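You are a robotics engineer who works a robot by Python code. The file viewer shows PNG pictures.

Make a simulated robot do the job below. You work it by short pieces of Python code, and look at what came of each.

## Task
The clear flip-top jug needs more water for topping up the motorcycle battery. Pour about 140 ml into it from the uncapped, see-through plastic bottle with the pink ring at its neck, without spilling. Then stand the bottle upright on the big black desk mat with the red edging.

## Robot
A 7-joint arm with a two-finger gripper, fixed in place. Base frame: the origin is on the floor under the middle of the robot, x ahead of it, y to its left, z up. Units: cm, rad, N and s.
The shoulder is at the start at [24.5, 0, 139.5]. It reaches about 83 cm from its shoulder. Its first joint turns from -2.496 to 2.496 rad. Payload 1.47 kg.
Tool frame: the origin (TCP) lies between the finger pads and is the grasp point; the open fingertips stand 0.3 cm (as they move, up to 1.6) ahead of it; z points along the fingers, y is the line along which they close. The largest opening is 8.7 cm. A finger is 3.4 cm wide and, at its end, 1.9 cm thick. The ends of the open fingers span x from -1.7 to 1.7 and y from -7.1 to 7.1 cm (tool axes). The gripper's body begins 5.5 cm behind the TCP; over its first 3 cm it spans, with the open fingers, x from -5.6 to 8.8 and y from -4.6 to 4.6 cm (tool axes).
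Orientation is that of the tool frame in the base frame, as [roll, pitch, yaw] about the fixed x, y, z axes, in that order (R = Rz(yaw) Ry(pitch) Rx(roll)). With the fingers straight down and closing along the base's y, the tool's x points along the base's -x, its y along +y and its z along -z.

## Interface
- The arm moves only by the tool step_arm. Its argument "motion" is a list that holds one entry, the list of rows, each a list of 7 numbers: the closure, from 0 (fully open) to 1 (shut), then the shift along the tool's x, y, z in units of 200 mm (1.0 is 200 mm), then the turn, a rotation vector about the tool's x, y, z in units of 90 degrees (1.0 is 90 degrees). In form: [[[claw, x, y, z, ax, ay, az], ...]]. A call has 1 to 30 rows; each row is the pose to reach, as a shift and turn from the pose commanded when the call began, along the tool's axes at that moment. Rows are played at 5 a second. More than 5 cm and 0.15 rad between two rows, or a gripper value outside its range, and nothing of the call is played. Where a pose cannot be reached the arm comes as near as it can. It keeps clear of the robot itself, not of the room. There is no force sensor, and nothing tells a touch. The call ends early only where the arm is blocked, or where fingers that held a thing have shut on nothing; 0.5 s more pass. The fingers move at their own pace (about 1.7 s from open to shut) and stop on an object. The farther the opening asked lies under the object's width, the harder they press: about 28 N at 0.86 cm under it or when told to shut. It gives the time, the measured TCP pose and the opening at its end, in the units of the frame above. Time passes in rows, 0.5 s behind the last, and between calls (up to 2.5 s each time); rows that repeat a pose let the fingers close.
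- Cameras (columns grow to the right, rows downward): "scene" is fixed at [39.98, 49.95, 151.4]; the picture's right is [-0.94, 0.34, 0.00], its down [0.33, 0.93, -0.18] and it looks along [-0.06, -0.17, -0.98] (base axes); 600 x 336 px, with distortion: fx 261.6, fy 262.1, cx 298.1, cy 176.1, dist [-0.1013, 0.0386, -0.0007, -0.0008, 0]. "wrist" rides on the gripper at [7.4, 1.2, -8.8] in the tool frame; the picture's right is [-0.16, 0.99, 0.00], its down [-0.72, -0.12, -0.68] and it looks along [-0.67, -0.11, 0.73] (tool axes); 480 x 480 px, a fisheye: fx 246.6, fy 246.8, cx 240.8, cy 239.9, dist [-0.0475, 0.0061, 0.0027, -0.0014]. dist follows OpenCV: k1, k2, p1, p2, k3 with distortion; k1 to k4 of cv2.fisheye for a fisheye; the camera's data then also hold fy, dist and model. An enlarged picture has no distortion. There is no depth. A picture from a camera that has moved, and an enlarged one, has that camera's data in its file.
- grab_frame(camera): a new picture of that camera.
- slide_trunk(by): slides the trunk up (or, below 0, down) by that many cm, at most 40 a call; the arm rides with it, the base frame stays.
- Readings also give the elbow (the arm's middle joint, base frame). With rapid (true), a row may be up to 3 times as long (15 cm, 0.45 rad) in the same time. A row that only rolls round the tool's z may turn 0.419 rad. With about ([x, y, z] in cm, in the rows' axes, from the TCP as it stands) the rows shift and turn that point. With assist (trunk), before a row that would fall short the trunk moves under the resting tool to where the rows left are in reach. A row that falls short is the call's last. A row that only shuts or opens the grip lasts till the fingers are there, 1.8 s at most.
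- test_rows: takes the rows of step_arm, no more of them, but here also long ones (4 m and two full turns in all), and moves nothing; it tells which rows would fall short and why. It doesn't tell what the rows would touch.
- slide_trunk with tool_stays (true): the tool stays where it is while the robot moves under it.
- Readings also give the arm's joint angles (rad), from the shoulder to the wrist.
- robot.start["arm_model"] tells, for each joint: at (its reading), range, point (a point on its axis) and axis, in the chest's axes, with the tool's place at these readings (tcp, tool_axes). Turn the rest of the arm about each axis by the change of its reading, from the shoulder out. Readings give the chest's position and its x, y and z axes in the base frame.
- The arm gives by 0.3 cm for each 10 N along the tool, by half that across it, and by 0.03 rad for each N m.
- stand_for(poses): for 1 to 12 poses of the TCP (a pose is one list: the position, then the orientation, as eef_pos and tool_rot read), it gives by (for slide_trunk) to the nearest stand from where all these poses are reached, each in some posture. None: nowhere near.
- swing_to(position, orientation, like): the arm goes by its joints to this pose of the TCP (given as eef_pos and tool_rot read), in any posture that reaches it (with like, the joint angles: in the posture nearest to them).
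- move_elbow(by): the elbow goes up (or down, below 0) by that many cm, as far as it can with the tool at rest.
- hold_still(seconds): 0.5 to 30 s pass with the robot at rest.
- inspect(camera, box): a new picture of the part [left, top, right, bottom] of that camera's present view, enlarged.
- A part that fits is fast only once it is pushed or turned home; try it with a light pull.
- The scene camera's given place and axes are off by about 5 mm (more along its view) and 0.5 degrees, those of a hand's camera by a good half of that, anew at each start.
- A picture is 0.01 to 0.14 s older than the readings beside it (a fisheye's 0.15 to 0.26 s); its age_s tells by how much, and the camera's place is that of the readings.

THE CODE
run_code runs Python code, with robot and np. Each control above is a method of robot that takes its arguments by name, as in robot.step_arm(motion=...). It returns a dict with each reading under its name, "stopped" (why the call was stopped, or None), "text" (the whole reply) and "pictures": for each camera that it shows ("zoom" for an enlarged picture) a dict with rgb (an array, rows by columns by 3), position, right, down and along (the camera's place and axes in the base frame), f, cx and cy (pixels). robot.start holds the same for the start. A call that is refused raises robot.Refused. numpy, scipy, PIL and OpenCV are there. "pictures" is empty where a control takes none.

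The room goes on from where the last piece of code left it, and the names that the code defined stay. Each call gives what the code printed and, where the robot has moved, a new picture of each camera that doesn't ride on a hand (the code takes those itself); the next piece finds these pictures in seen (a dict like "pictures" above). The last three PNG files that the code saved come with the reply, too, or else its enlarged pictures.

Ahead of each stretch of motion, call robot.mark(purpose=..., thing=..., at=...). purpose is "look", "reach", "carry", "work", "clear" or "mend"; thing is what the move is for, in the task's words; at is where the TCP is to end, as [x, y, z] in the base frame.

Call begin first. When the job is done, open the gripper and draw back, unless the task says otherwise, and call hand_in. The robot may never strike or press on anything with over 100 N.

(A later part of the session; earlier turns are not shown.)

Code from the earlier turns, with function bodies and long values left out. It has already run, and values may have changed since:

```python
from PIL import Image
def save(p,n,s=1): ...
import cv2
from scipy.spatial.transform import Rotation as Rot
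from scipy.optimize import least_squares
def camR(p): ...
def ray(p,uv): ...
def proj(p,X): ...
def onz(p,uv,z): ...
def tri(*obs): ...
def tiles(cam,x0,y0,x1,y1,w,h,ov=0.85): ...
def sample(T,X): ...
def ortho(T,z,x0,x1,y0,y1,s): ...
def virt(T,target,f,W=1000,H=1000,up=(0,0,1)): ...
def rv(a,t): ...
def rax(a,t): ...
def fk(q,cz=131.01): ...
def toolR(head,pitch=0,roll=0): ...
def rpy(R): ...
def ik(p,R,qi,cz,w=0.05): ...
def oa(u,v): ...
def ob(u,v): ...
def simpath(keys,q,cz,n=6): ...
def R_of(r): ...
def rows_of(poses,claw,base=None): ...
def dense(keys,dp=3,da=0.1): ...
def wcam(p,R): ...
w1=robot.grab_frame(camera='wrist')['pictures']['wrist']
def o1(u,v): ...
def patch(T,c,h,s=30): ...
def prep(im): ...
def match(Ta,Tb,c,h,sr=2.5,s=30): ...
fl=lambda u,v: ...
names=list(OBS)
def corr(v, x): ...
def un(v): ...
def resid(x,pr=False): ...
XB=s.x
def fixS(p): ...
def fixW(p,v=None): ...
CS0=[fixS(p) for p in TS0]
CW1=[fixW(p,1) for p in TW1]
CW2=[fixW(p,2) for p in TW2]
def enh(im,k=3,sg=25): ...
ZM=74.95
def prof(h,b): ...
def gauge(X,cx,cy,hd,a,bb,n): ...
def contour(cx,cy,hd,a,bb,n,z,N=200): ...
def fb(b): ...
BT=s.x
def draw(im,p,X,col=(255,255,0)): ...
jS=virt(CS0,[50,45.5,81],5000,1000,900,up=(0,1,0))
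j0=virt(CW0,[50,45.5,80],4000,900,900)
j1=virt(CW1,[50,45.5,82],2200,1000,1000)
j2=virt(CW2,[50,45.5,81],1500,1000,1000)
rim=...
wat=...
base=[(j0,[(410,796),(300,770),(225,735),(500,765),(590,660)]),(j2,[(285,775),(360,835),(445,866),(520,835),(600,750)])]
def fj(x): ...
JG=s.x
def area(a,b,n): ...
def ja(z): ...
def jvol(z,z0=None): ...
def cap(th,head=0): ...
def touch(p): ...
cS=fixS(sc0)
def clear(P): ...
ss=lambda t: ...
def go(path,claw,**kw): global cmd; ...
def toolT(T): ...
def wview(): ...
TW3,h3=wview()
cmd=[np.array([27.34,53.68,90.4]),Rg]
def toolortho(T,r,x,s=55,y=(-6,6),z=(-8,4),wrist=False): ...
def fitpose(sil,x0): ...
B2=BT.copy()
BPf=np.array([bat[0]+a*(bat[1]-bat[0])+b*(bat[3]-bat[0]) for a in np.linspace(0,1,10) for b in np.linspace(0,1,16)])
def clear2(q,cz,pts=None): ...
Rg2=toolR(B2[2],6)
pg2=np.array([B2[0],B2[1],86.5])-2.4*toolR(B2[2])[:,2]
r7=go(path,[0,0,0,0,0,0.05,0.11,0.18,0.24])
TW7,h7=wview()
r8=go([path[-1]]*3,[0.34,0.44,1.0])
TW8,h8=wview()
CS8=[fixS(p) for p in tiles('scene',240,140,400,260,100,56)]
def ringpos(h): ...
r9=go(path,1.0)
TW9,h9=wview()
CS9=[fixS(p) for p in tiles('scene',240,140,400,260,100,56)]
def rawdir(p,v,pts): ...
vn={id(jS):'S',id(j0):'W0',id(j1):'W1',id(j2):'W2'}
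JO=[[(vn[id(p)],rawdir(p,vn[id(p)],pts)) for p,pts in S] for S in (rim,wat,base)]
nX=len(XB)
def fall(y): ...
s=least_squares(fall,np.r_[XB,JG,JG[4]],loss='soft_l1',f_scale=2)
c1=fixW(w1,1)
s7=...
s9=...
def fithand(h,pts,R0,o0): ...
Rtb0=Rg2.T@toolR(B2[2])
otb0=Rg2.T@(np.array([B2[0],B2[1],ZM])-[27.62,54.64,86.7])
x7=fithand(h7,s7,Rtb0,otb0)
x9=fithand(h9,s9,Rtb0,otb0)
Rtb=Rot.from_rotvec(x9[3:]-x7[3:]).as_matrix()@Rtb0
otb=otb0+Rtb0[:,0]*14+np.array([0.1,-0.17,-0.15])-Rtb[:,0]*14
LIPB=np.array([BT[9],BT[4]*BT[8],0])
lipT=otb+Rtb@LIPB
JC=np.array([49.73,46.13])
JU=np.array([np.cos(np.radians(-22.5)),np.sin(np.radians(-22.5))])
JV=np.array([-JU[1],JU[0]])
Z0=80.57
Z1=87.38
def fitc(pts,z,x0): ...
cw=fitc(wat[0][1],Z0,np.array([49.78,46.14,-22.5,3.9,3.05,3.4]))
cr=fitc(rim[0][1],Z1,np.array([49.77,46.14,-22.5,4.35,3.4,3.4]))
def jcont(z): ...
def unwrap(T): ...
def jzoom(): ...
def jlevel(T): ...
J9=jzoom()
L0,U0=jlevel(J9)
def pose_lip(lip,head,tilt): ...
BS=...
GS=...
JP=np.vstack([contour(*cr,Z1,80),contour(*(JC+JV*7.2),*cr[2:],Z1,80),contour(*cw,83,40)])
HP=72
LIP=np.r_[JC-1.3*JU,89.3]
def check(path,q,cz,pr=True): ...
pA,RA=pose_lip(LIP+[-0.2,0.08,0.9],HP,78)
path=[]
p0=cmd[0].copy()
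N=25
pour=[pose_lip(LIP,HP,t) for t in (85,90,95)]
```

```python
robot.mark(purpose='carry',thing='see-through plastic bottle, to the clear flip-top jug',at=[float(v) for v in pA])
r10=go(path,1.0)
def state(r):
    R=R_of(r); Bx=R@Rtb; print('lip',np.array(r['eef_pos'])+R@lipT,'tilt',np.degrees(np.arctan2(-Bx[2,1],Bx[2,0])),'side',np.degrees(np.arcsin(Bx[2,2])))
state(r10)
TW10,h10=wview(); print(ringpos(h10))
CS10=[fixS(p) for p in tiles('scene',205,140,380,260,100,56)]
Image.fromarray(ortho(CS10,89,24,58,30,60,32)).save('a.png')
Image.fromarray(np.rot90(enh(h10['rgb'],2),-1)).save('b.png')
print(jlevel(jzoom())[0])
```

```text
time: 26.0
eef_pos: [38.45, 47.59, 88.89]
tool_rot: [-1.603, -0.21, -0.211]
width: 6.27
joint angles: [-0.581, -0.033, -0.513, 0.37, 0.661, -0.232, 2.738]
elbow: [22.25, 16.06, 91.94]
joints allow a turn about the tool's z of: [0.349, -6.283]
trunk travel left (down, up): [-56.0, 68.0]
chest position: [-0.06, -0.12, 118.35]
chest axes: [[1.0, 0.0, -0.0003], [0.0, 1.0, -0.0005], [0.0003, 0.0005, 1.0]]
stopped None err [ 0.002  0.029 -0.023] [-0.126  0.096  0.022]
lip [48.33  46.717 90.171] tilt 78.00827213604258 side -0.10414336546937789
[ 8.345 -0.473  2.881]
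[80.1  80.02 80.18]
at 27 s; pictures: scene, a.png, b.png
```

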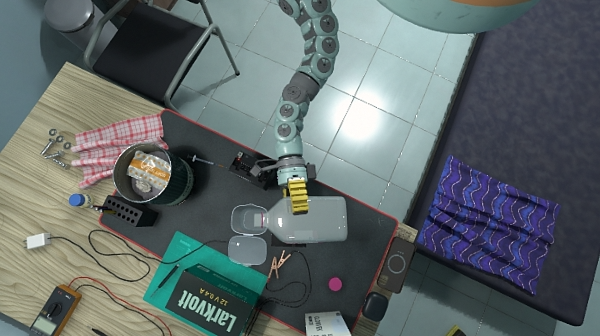

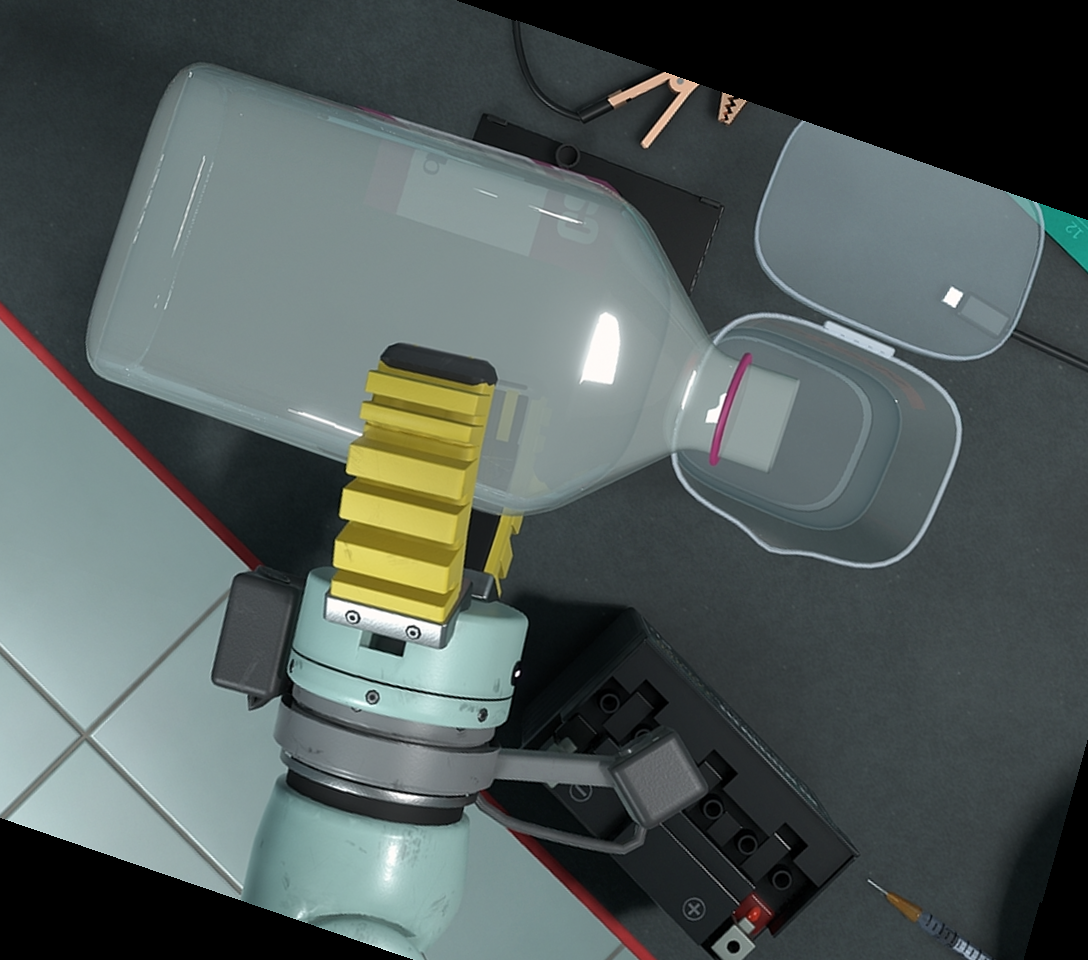

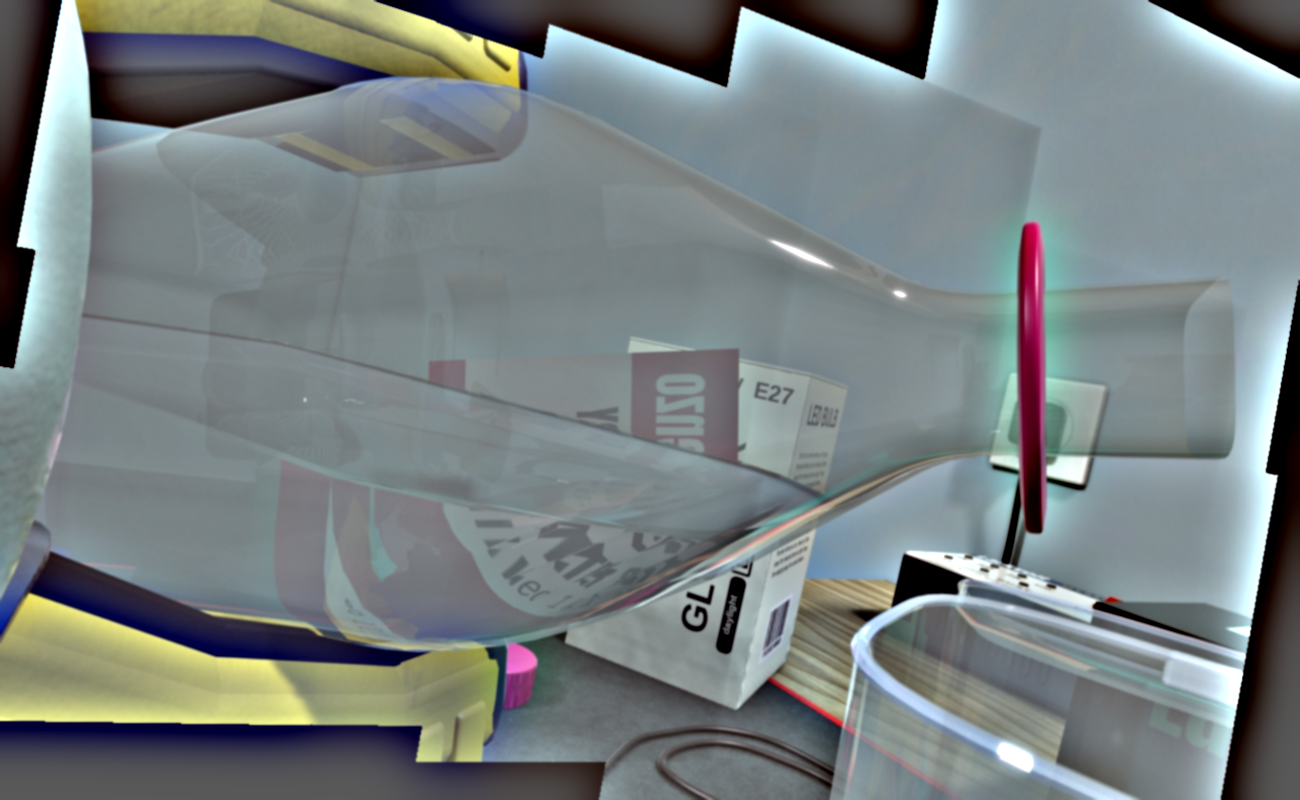

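```python
w10=robot.grab_frame(camera='wrist')['pictures']['wrist']; save(w10,'w.png',2)
CW10=[fixW(p) for p in TW10+tiles('wrist',290,0,470,170,70,70)]
j10=virt(CW10,[47,46.5,85],600,1000,1100); im=enh(j10['rgb'],2)
for z in (Z0,83.7,Z1): draw(im,j10,jcont(z)[::3])
Image.fromarray(im).save('b.png')
def unw(T,zs,idx): return sample(T,np.array([jcont(z)[idx] for z in zs]))
zs=np.arange(78,89,0.02); idx=np.arange(-90,130)
Image.fromarray(np.hstack([cv2.resize(enh(unw(T,zs,idx),3,40),None,fx=3,fy=2) for T in (J9,CW1,CW2)])).save('a.png')
```

```text
at 27 s; pictures: w.png, b.png, a.png
```

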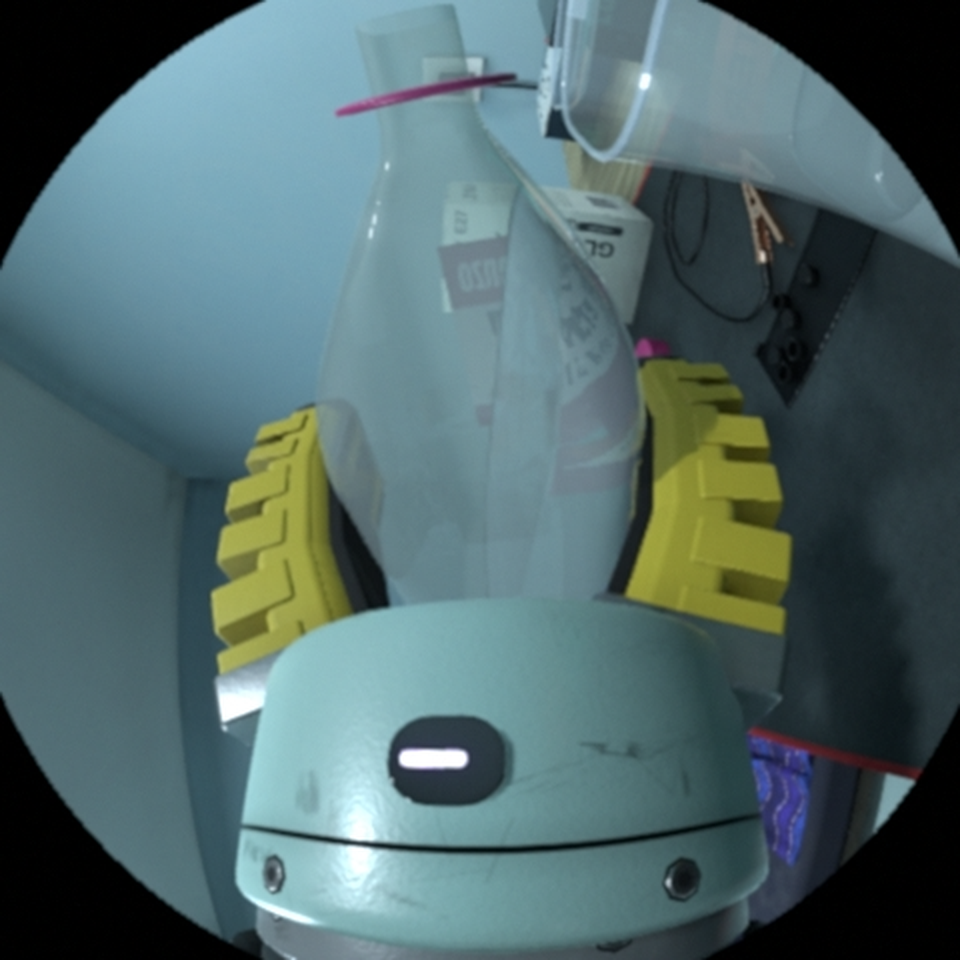

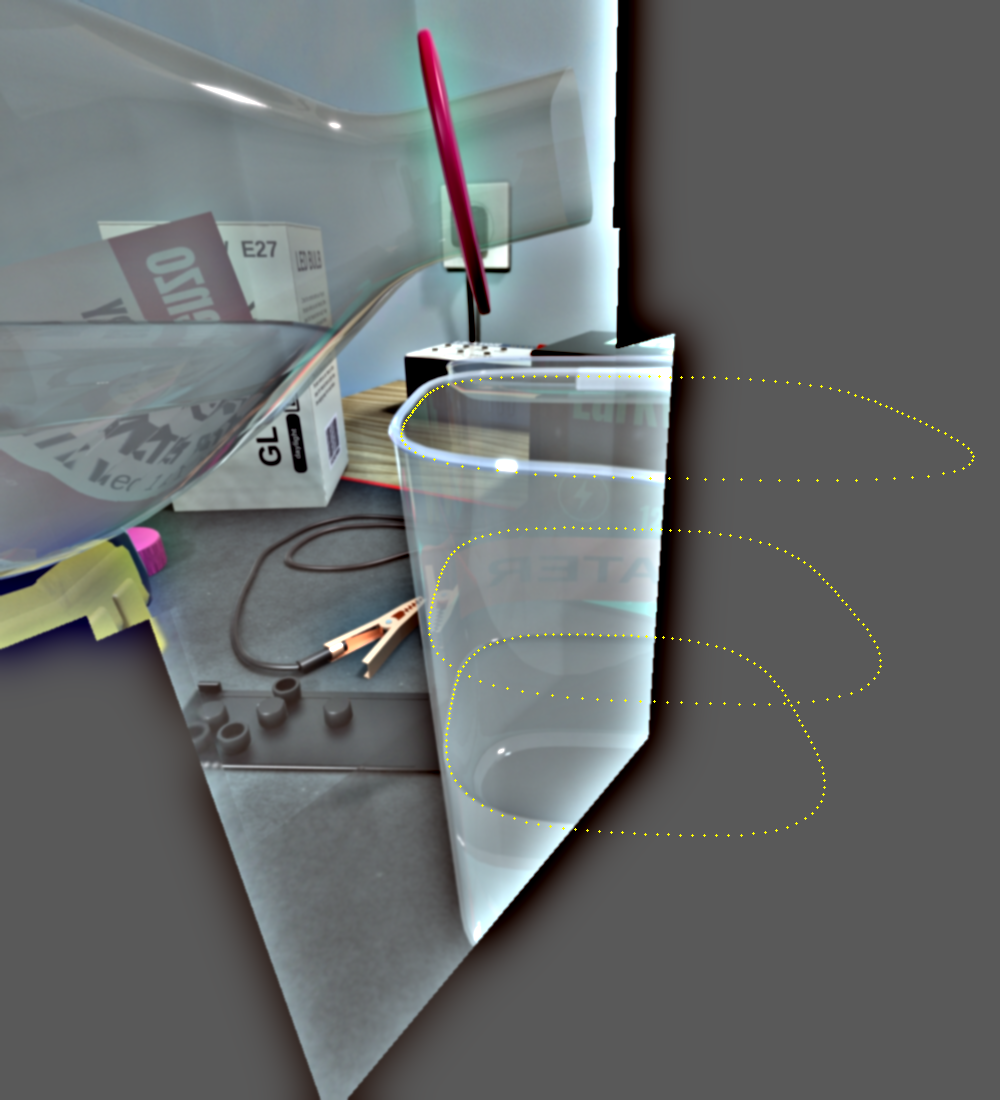

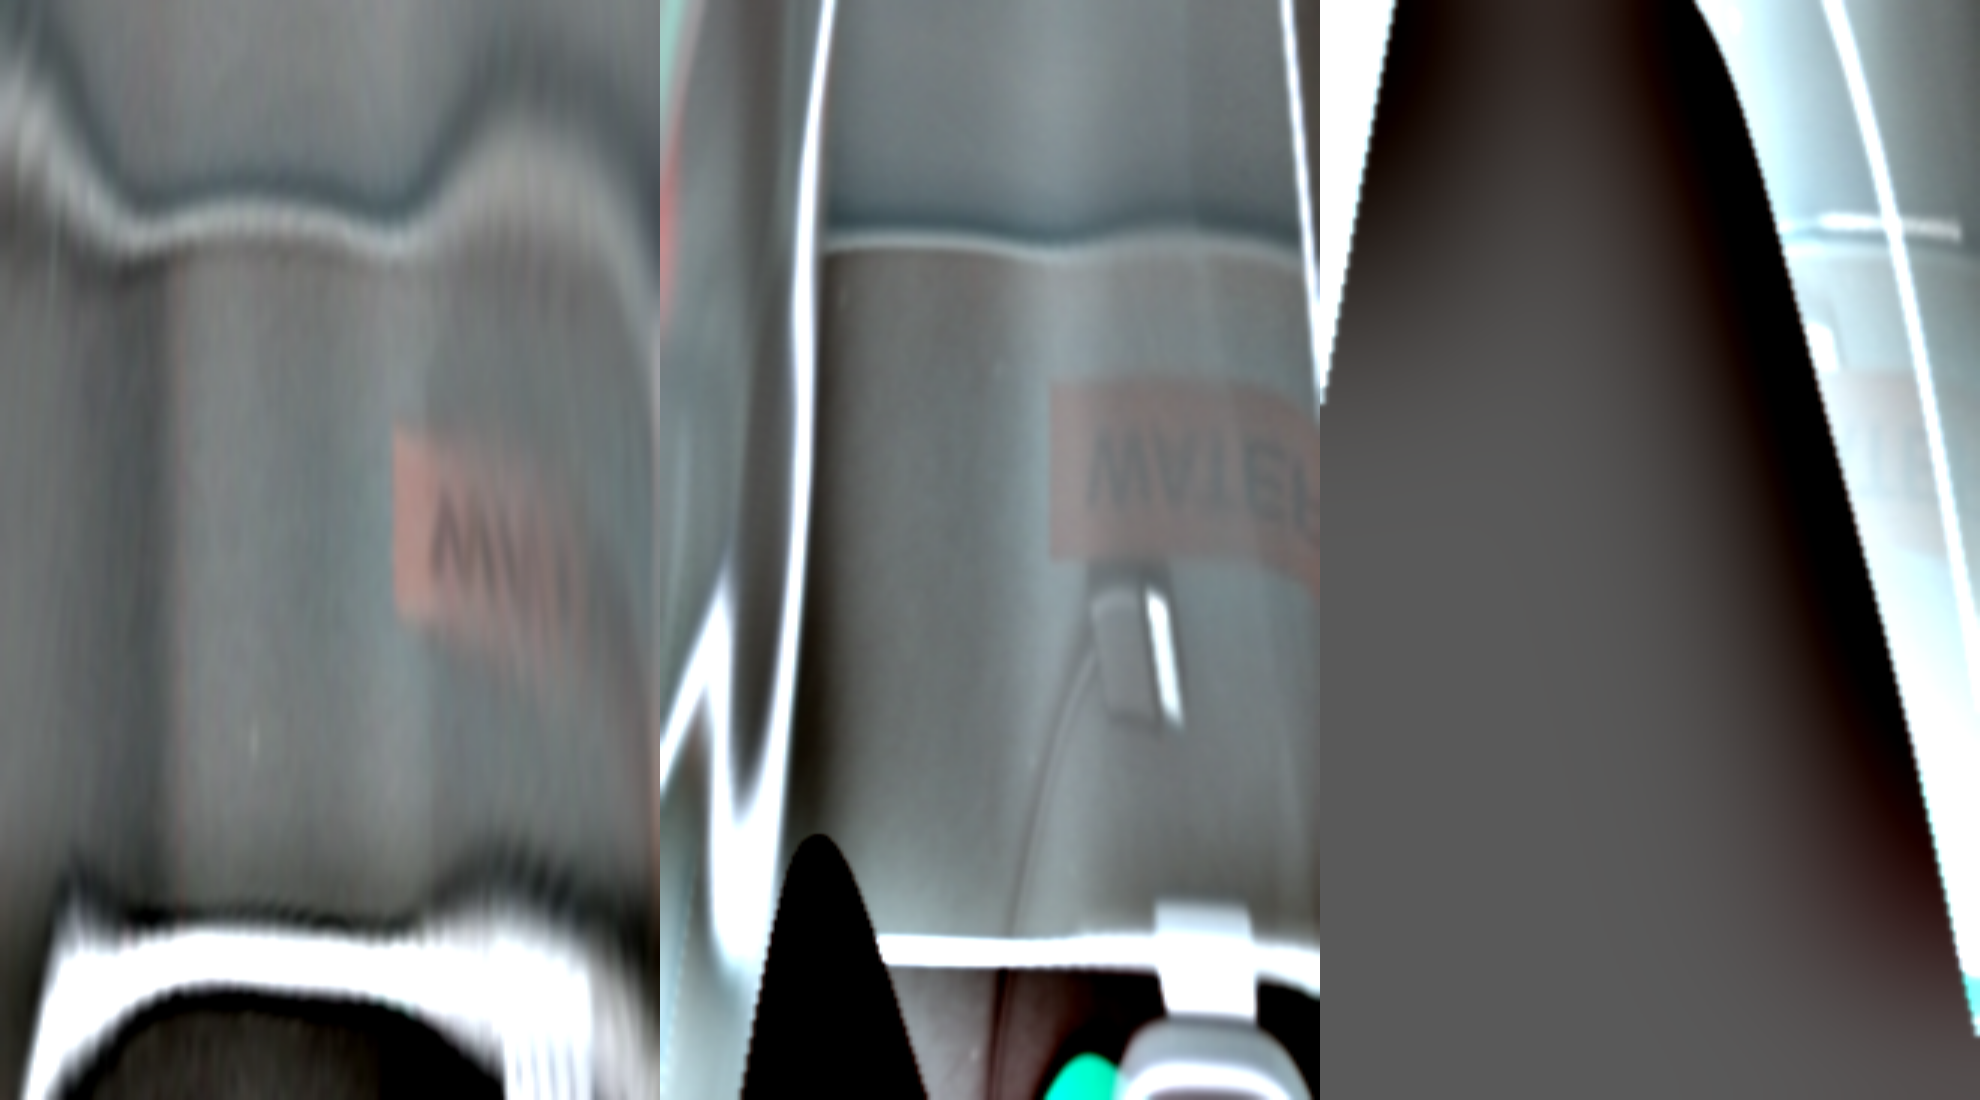

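```python
def ridgefit(T,z,c0,pr=True):
    idx=np.arange(-125,126,3); C=contour(*c0,z,360)[idx]; n=C-np.r_[c0[:2],z]; n/=np.linalg.norm(n,axis=1)[:,None]; ds=np.arange(-0.25,0.25,0.005)
    g=sample(T,C[None]+ds[:,None,None]*n[None]).astype(np.float32).mean(2); g=cv2.GaussianBlur(g,(0,0),sigmaX=0.8,sigmaY=3); d=np.gradient(g,axis=0)
    X=C+(ds[d.argmax(0)]+0.04)[:,None]*n
    s=least_squares(lambda x:(gauge(X,*x)-1)*4,c0,loss='cauchy',f_scale=0.015)
    if pr: print(s.x,np.median(np.abs(s.fun)))
    return s.x
cw=ridgefit(J9,Z0,cw); L0,U0=jlevel(J9); print(L0)
def jv(z):
    zs=np.linspace(Z0,z,50); t=(zs-Z0)/(Z1-Z0); c=cw[None]*(1-t[:,None])+cr[None]*t[:,None]; return np.trapezoid(area(c[:,3],c[:,4],c[:,5]),zs)
print([(z,round(jv(z))) for z in (82,83,83.5,84)])
def look(tag=''):
    global Jn,CWn
    Jn=jzoom(); L,U=jlevel(Jn); print('levels',L,'ml',[round(jv(Z0+l-l0)) for l,l0 in zip(L,L0)])
    a=ortho(Jn,84,43,57,40,52,60); zs=np.arange(78,89,0.02)
    u=cv2.resize(enh(unw(Jn,zs,np.arange(-90,130)),3,40),(440,720))
    Image.fromarray(np.hstack([enh(a,2),u])).save('a.png')
    CWn=[fixW(p) for p in tiles('wrist',200,0,470,170,75,75)]
    j=virt(CWn,[47,46.5,85],600,760,1000); j['cx']=380; im=enh(j['rgb'],2); im2=im.copy()
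    for z in (Z0,Z0+np.median(L-L0),Z1): draw(im2,j,jcont(z)[::3])
    Image.fromarray(np.hstack([im,im2])).save('b.png')
    return L
def tiltpath(t0,t1,n,l0=None,l1=None,f=ss):
    l0=LIP if l0 is None else l0; l1=LIP if l1 is None else l1
    return [pose_lip(l0+(l1-l0)*f(t),HP,t0+(t1-t0)*f(t)) for t in np.linspace(0,1,n+1)[1:]]
path=tiltpath(78,89,18,LIP+[-0.2,0.08,0.9],f=lambda t:ss(t**0.7))
robot.mark(purpose='work',thing='pour water from the bottle into the clear flip-top jug',at=[float(v) for v in path[-1][0]])
r11=go(path,1.0); state(r11); L11=look()
```

```text
[ 49.745  46.17  -23.19    3.865   3.01    3.574] 0.0020930057375767586
[80.4  80.42 80.4 ]
[(82, 62), (83, 107), (83.5, 130), (84, 153)]
time: 30.5
eef_pos: [38.51, 47.44, 89.91]
tool_rot: [-1.581, -0.016, -0.212]
width: 6.27
joint angles: [-0.51, -0.052, -0.569, 0.368, 0.611, -0.258, 2.852]
elbow: [21.96, 16.51, 92.89]
joints allow a turn about the tool's z of: [0.175, -6.283]
trunk travel left (down, up): [-56.0, 68.0]
chest position: [-0.07, -0.12, 118.35]
chest axes: [[1.0, 0.0, -0.0004], [0.0, 1.0, -0.0005], [0.0004, 0.0005, 1.0]]
stopped None err [-0.073 -0.062  0.029] [0.01  0.022 0.194]
lip [48.453 46.561 89.296] tilt 89.1933685774678 side -0.009115634851250599
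levels [80.7  80.66 80.64] ml [13, 10, 10]
at 35 s; pictures: scene, a.png, b.png
```

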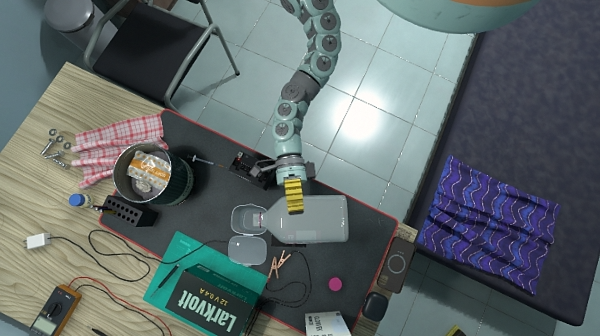

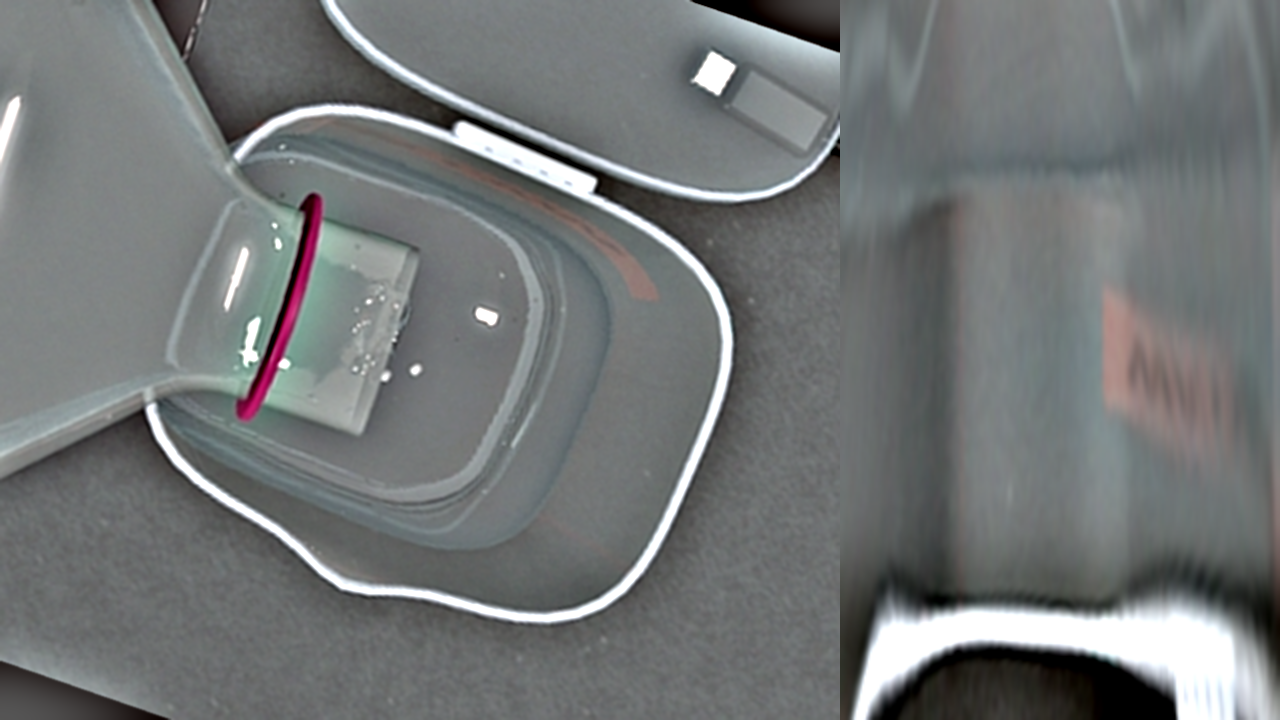

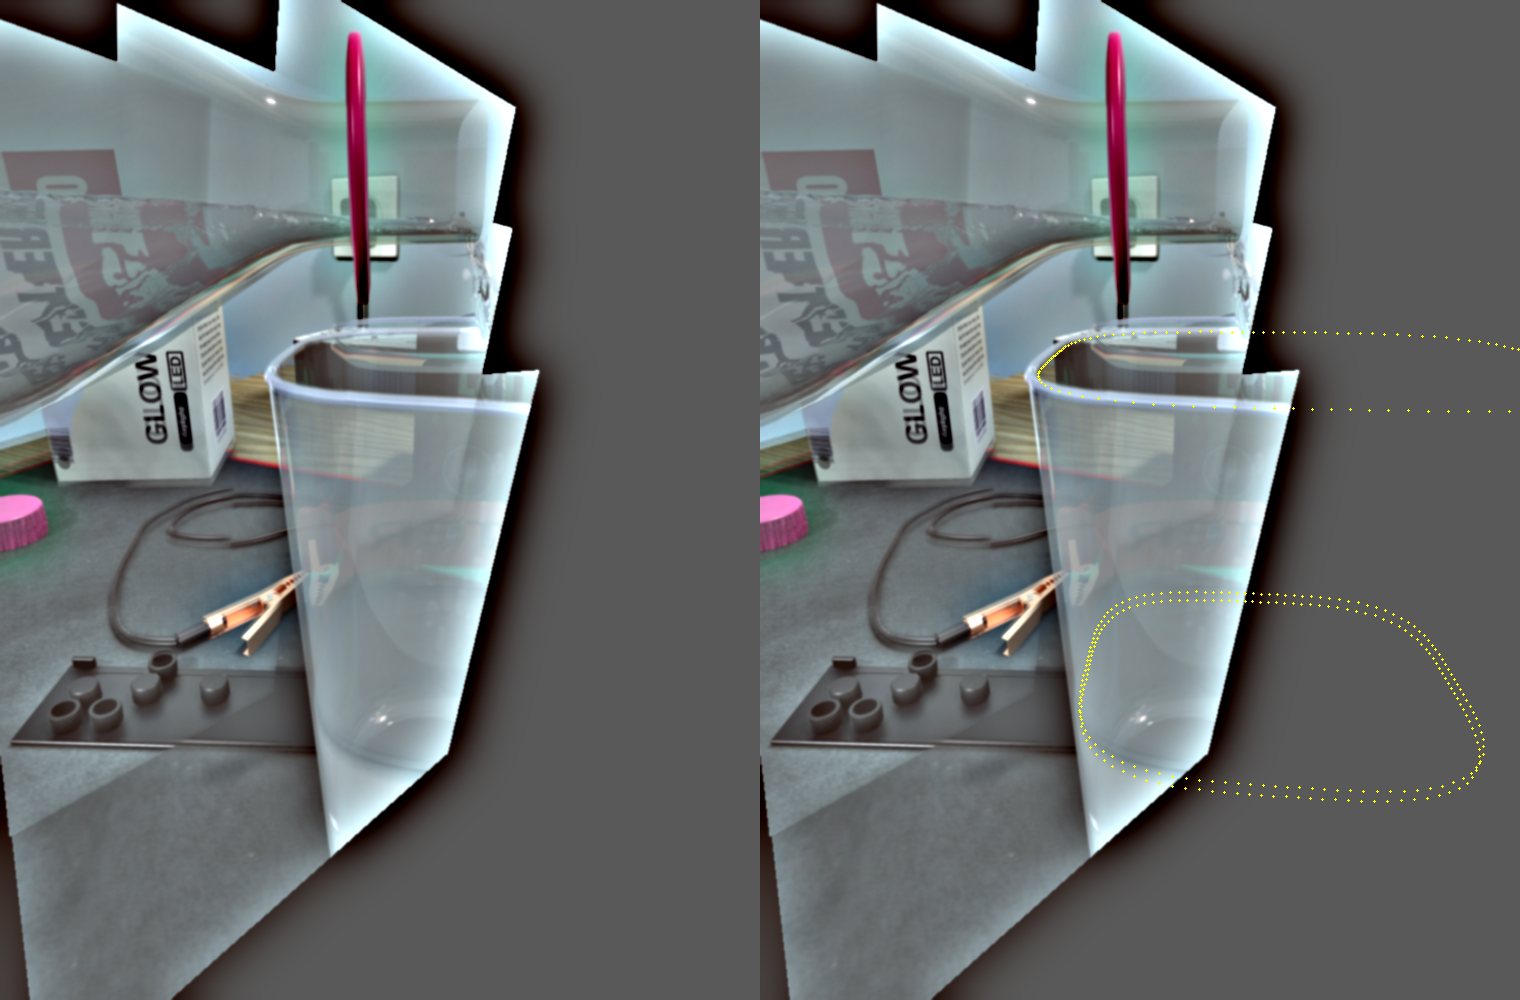

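```python
def look1():
    global Jn
    rr=robot.inspect(camera='scene',box=[205,192,305,248]); print({k:v for k,v in rr.items() if k!='pictures'})
    Jn=[fixS(rr['pictures']['zoom'])]; L,U=jlevel(Jn); print('levels',L,'ml',[round(jv(Z0+l-l0)) for l,l0 in zip(L,L0)])
    a=ortho(Jn,84,43,57,40,52,60); zs=np.arange(78,89,0.02)
    u=cv2.resize(enh(unw(Jn,zs,np.arange(-90,130)),3,40),(440,720))
    Image.fromarray(np.hstack([enh(a,2),u])).save('a.png'); return L
L12=look1()
```

```text
{'stopped': None, 'text': '5.79 times; it has an f, cx and cy of its own', '5.79 times; it has an f, cx and cy of its own': ''}
levels [81.54 81.52 81.52] ml [49, 47, 48]
at 37 s; pictures: a.png
```

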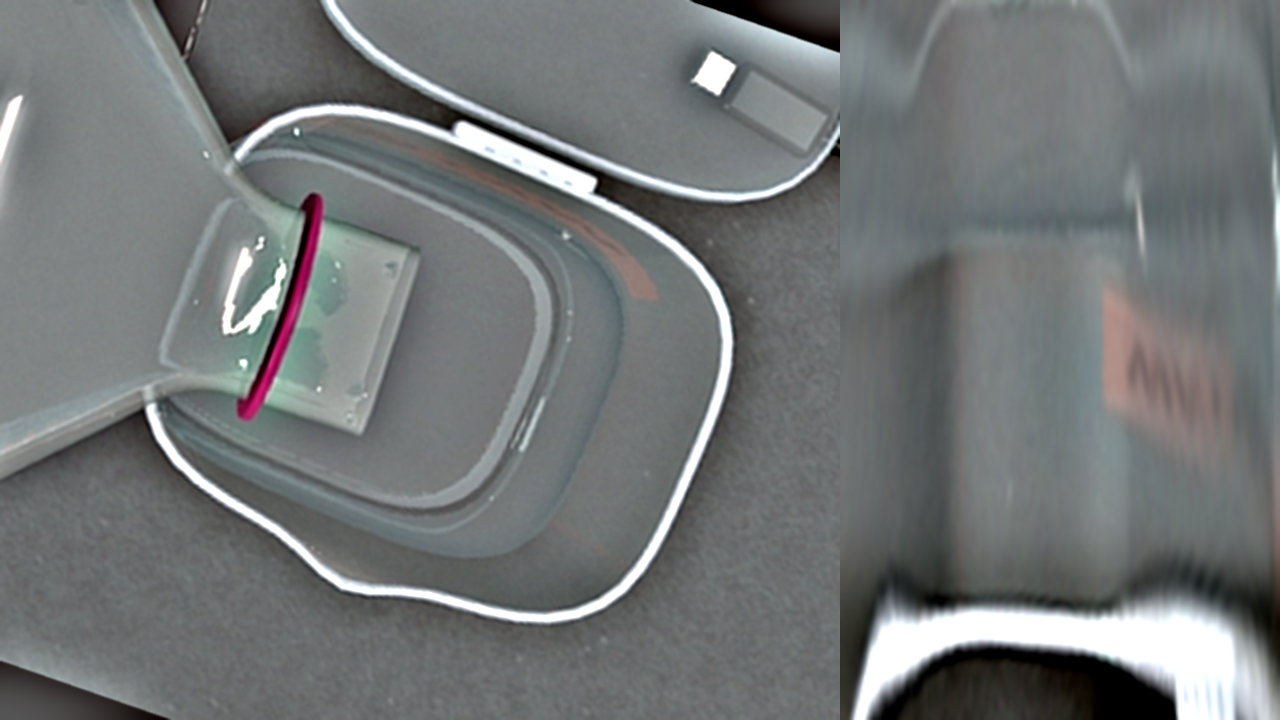

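```python
zsF=np.arange(80,85.5,0.02); GF=np.array([jcont(z)[np.arange(-50,31)] for z in zsF])
def lev(T,lo,hi):
    g=np.log(sample(T,GF).astype(float).mean(2)+1); out=[]
    for sl in (slice(0,27),slice(27,54),slice(54,81)):
        d=np.gradient(cv2.GaussianBlur(np.median(g[:,sl],1),(0,0),3).ravel()); d[(zsF<lo)|(zsF>hi)]=-1; out.append(zsF[d.argmax()])
    return np.array(out)
base_=lev(J9,80,81).mean(); last=np.median(lev(Jn,81,82.5)); print(base_,last)
path=tiltpath(89,91.5,4)
r12=go(path,1.0); state(r12)
hist=[]; pics=[]
for i in range(90):
    T=jzoom(); pics.append(T); l=lev(T,last-0.2,last+(1.2 if i==0 else 0.5)); last=np.median(l); v=jv(Z0+last-base_); hist.append(v); print(i,l,round(v),end=' | ')
    rate=(hist[-1]-hist[-7])/6 if len(hist)>6 else 3
    if np.mean(hist[-2:])+3.2*rate>=140 or (len(hist)>14 and hist[-1]-hist[-14]<2): break
path=tiltpath(91.5,80,8,LIP,LIP+[-0.15,0.06,0.8],f=lambda t:ss(t**0.8))
r13=go(path,1.0); state(r13); L13=look()
```

```text
80.40666666666658 81.5399999999997
time: 41.2
eef_pos: [38.53, 47.47, 90.33]
tool_rot: [-1.58, 0.027, -0.211]
width: 6.27
joint angles: [-0.557, -0.042, -0.548, 0.375, 0.623, -0.251, 2.95]
elbow: [21.91, 16.45, 93.09]
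joints allow a turn about the tool's z of: [0.175, -6.283]
trunk travel left (down, up): [-56.0, 68.0]
chest position: [-0.11, -0.07, 118.47]
chest axes: [[1.0, 0.0, -0.0004], [0.0, 1.0, -0.0005], [0.0004, 0.0005, 1.0]]
stopped None err [-0.086 -0.022  0.026] [-0.189 -0.034  0.17 ]
lip [48.44  46.61  89.292] tilt 91.65001499855795 side -0.20432394186097225
0 [82.26 81.72 81.72] 57 | 1 [81.96 81.96 81.9 ] 67 | 2 [82.06 82.08 81.96] 72 | 3 [82.1  82.2  82.22] 78 | 4 [82.26 82.16 82.22] 79 | 5 [82.28 82.26 82.32] 82 | 6 [82.38 82.34 82.38] 86 | 7 [82.5  82.32 82.38] 86 | 8 [82.46 82.4  82.4 ] 87 | 9 [82.68 82.54 82.54] 93 | 10 [82.7  82.56 82.62] 97 | 11 [82.72 82.56 82.62] 97 | 12 [82.72 82.64 82.64] 98 | 13 [82.72 82.78 82.76] 103 | 14 [82.74 82.76 82.8 ] 103 | 15 [82.82 82.8  82.82] 106 | 16 [82.88 82.86 82.86] 108 | 17 [82.92 82.94 82.96] 112 | 18 [82.98 82.92 82.98] 113 | 19 [83.08 82.96 82.98] 113 | 20 [83.04 83.   83.02] 115 | 21 [83.1  83.06 83.06] 117 | 22 [83.16 83.1  83.1 ] 119 | 23 [83.16 83.14 83.12] 121 | 24 [83.24 83.14 83.14] 121 | 25 [83.2 83.1 83.1] 119 | 26 [83.26 83.18 83.16] 123 | 27 [83.26 83.22 83.18] 124 | 28 [83.3  83.2  83.22] 124 | 29 [83.32 83.24 83.24] 125 | 30 [83.36 83.24 83.24] 125 | 31 [83.4  83.3  83.34] 130 | 32 [83.4  83.3  83.34] 130 | 33 [83.36 83.34 83.36] 131 | 34 [83.4  83.36 83.34] 131 | 35 [83.28 83.36 83.38] 131 | 36 [83.44 83.38 83.38] 132 | 37 [83.4  83.4  83.38] 133 | 38 [83.48 83.4  83.4 ] 133 | 39 [83.44 83.4  83.42] 134 | 40 [83.44 83.42 83.44] 135 | 41 [83.52 83.4  83.44] 135 | 42 [83.5  83.42 83.44] 135 | 43 [83.5  83.4  83.46] 136 | 44 [83.48 83.42 83.44] 135 | 45 [83.48 83.42 83.44] 135 | 46 [83.48 83.42 83.48] 136 | 47 [83.56 83.42 83.46] 136 | 48 [83.5  83.4  83.46] 136 | 49 [83.5  83.44 83.46] 136 | 50 [83.48 83.42 83.48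] 136 | 51 [83.42 83.42 83.48] 134 | time: 53.2
eef_pos: [38.5, 47.49, 89.16]
tool_rot: [-1.598, -0.169, -0.212]
width: 6.27
joint angles: [-0.583, -0.035, -0.517, 0.372, 0.658, -0.236, 2.78]
elbow: [21.75, 16.07, 92.17]
joints allow a turn about the tool's z of: [0.349, -6.283]
trunk travel left (down, up): [-56.0, 68.0]
chest position: [0.01, 0.01, 118.33]
chest axes: [[1.0, 0.0, -0.0003], [0.0, 1.0, -0.0005], [0.0003, 0.0005, 1.0]]
stopped None err [ 0.039 -0.064  0.009] [-0.051  0.103  0.382]
lip [48.422 46.602 90.043] tilt 80.37394053204274 side -0.06994704323845721
levels [83.46 83.44 83.46] ml [136, 134, 136]
at 54 s; pictures: scene, a.png, b.png
```

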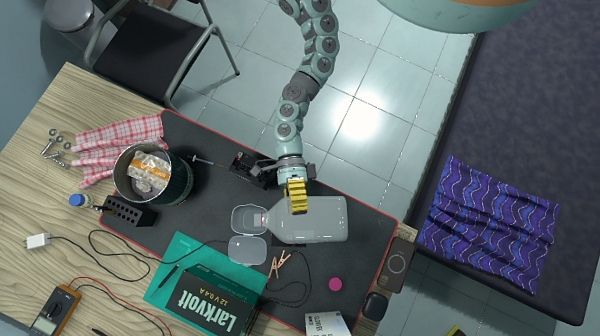

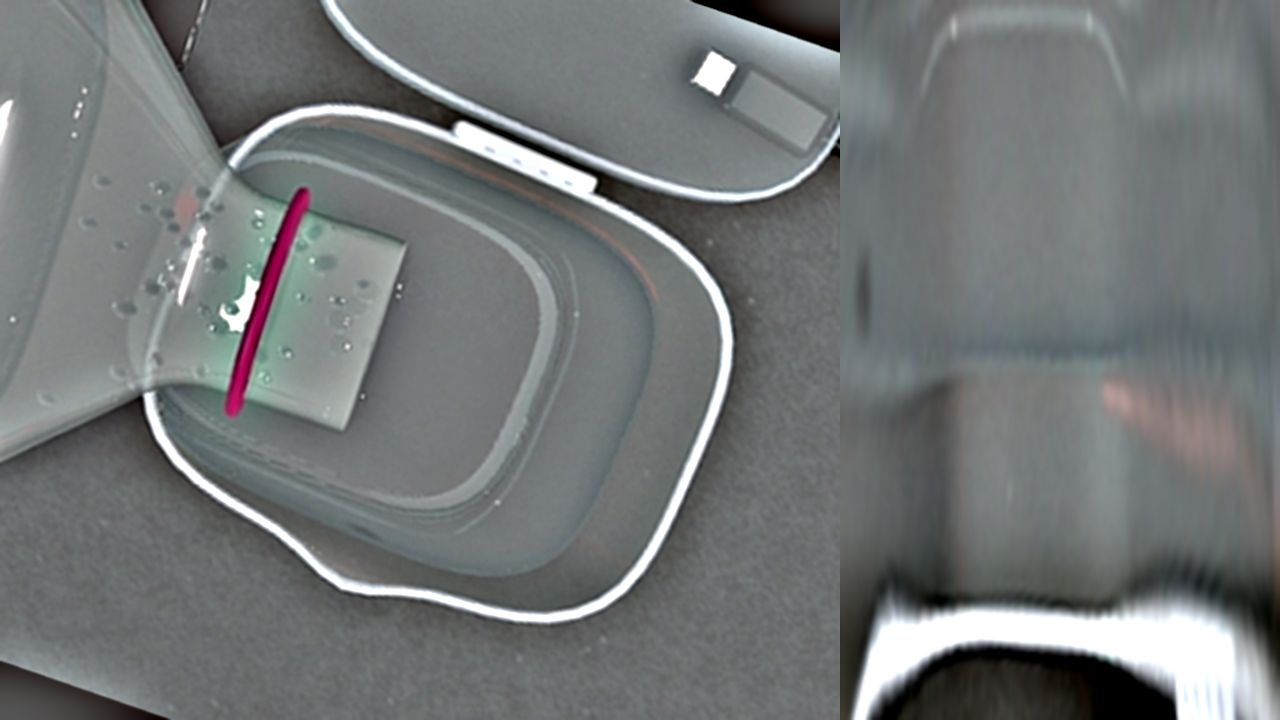

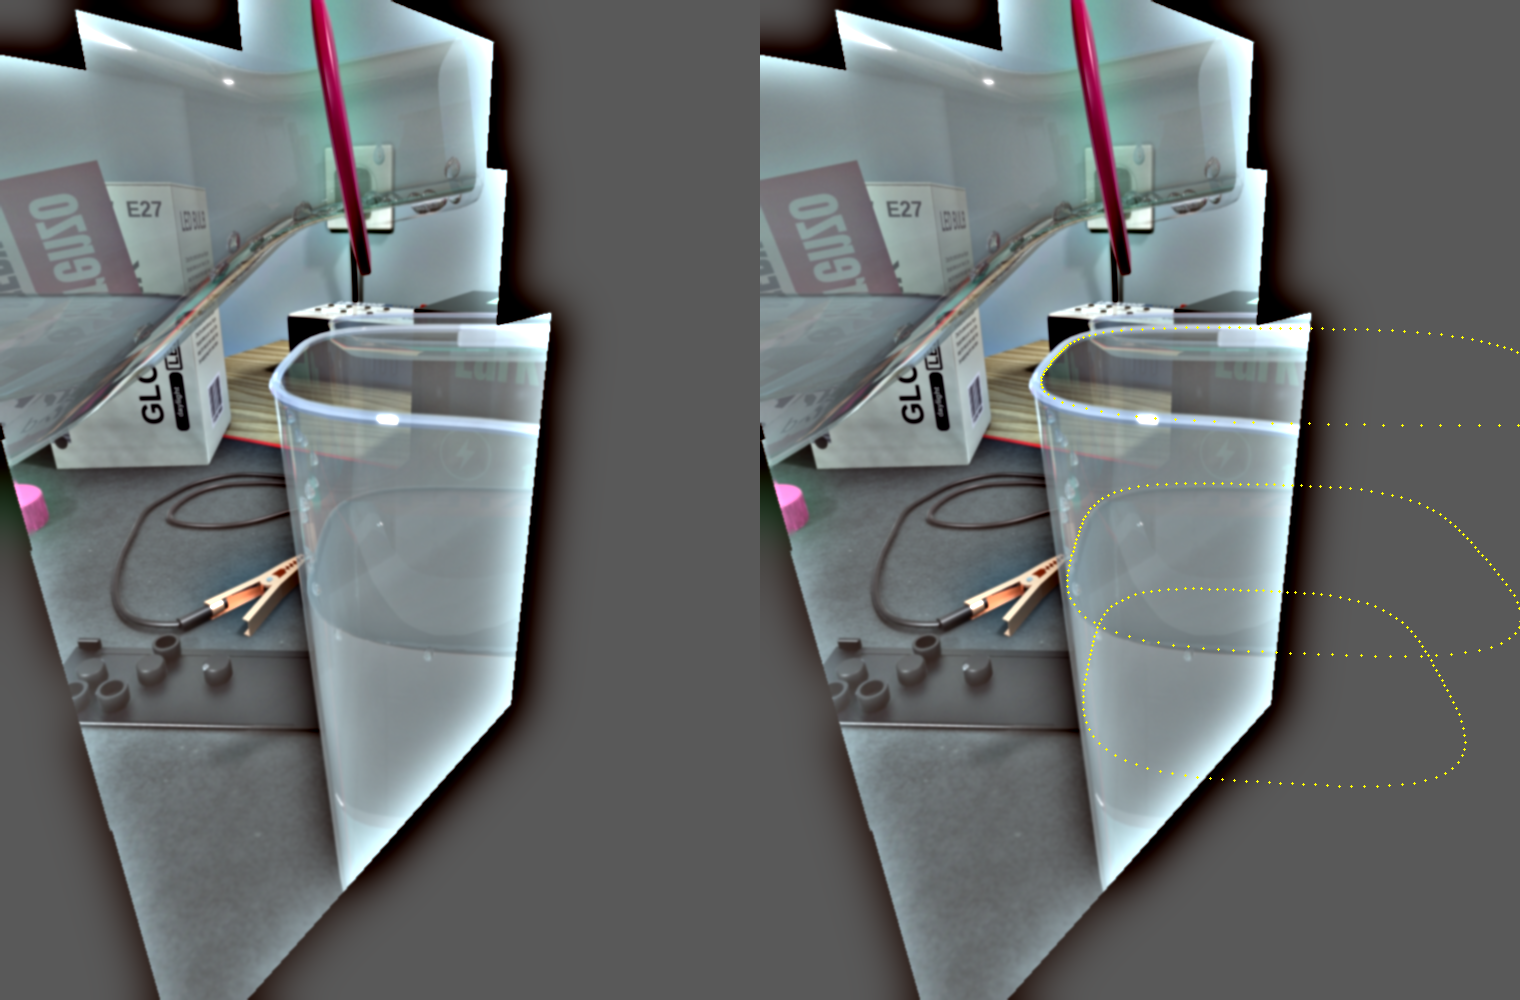

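```python
TW13,h13=wview()
CW13=[fixW(p) for p in TW13+tiles('wrist',290,0,470,170,70,70)]
zs=np.arange(88.5,78.5,-0.02); idx=np.arange(95,275)
ims=[]
for T in (CW10,CW13):
    im=cv2.resize(enh(unw(T,zs,idx),5,15),None,fx=4,fy=2)
    for z in range(79,89): cv2.putText(im,'-'+str(z),(0,int((88.5-z)*100)+5),0,0.5,(255,255,0),1)
    ims.append(im)
Image.fromarray(np.hstack(ims)).save('a.png')
Image.fromarray(np.vstack([np.rot90(enh(h10['rgb'],3),-1),np.rot90(enh(h13['rgb'],3),-1)])).save('b.png')
J13=jzoom(); print(jlevel(J13)[0]); t=(83.62-Z0)/(Z1-Z0); c_=cw*(1-t)+cr*t; print(c_); ridgefit(J13,83.62,c_)
```

```text
[83.36 83.36 83.4 ]
[ 49.748  46.153 -22.856   4.039   3.151   3.533]
[ 49.735  46.17  -23.122   4.028   3.132   3.603] 0.001845778435270562
at 54 s; pictures: a.png, b.png
```

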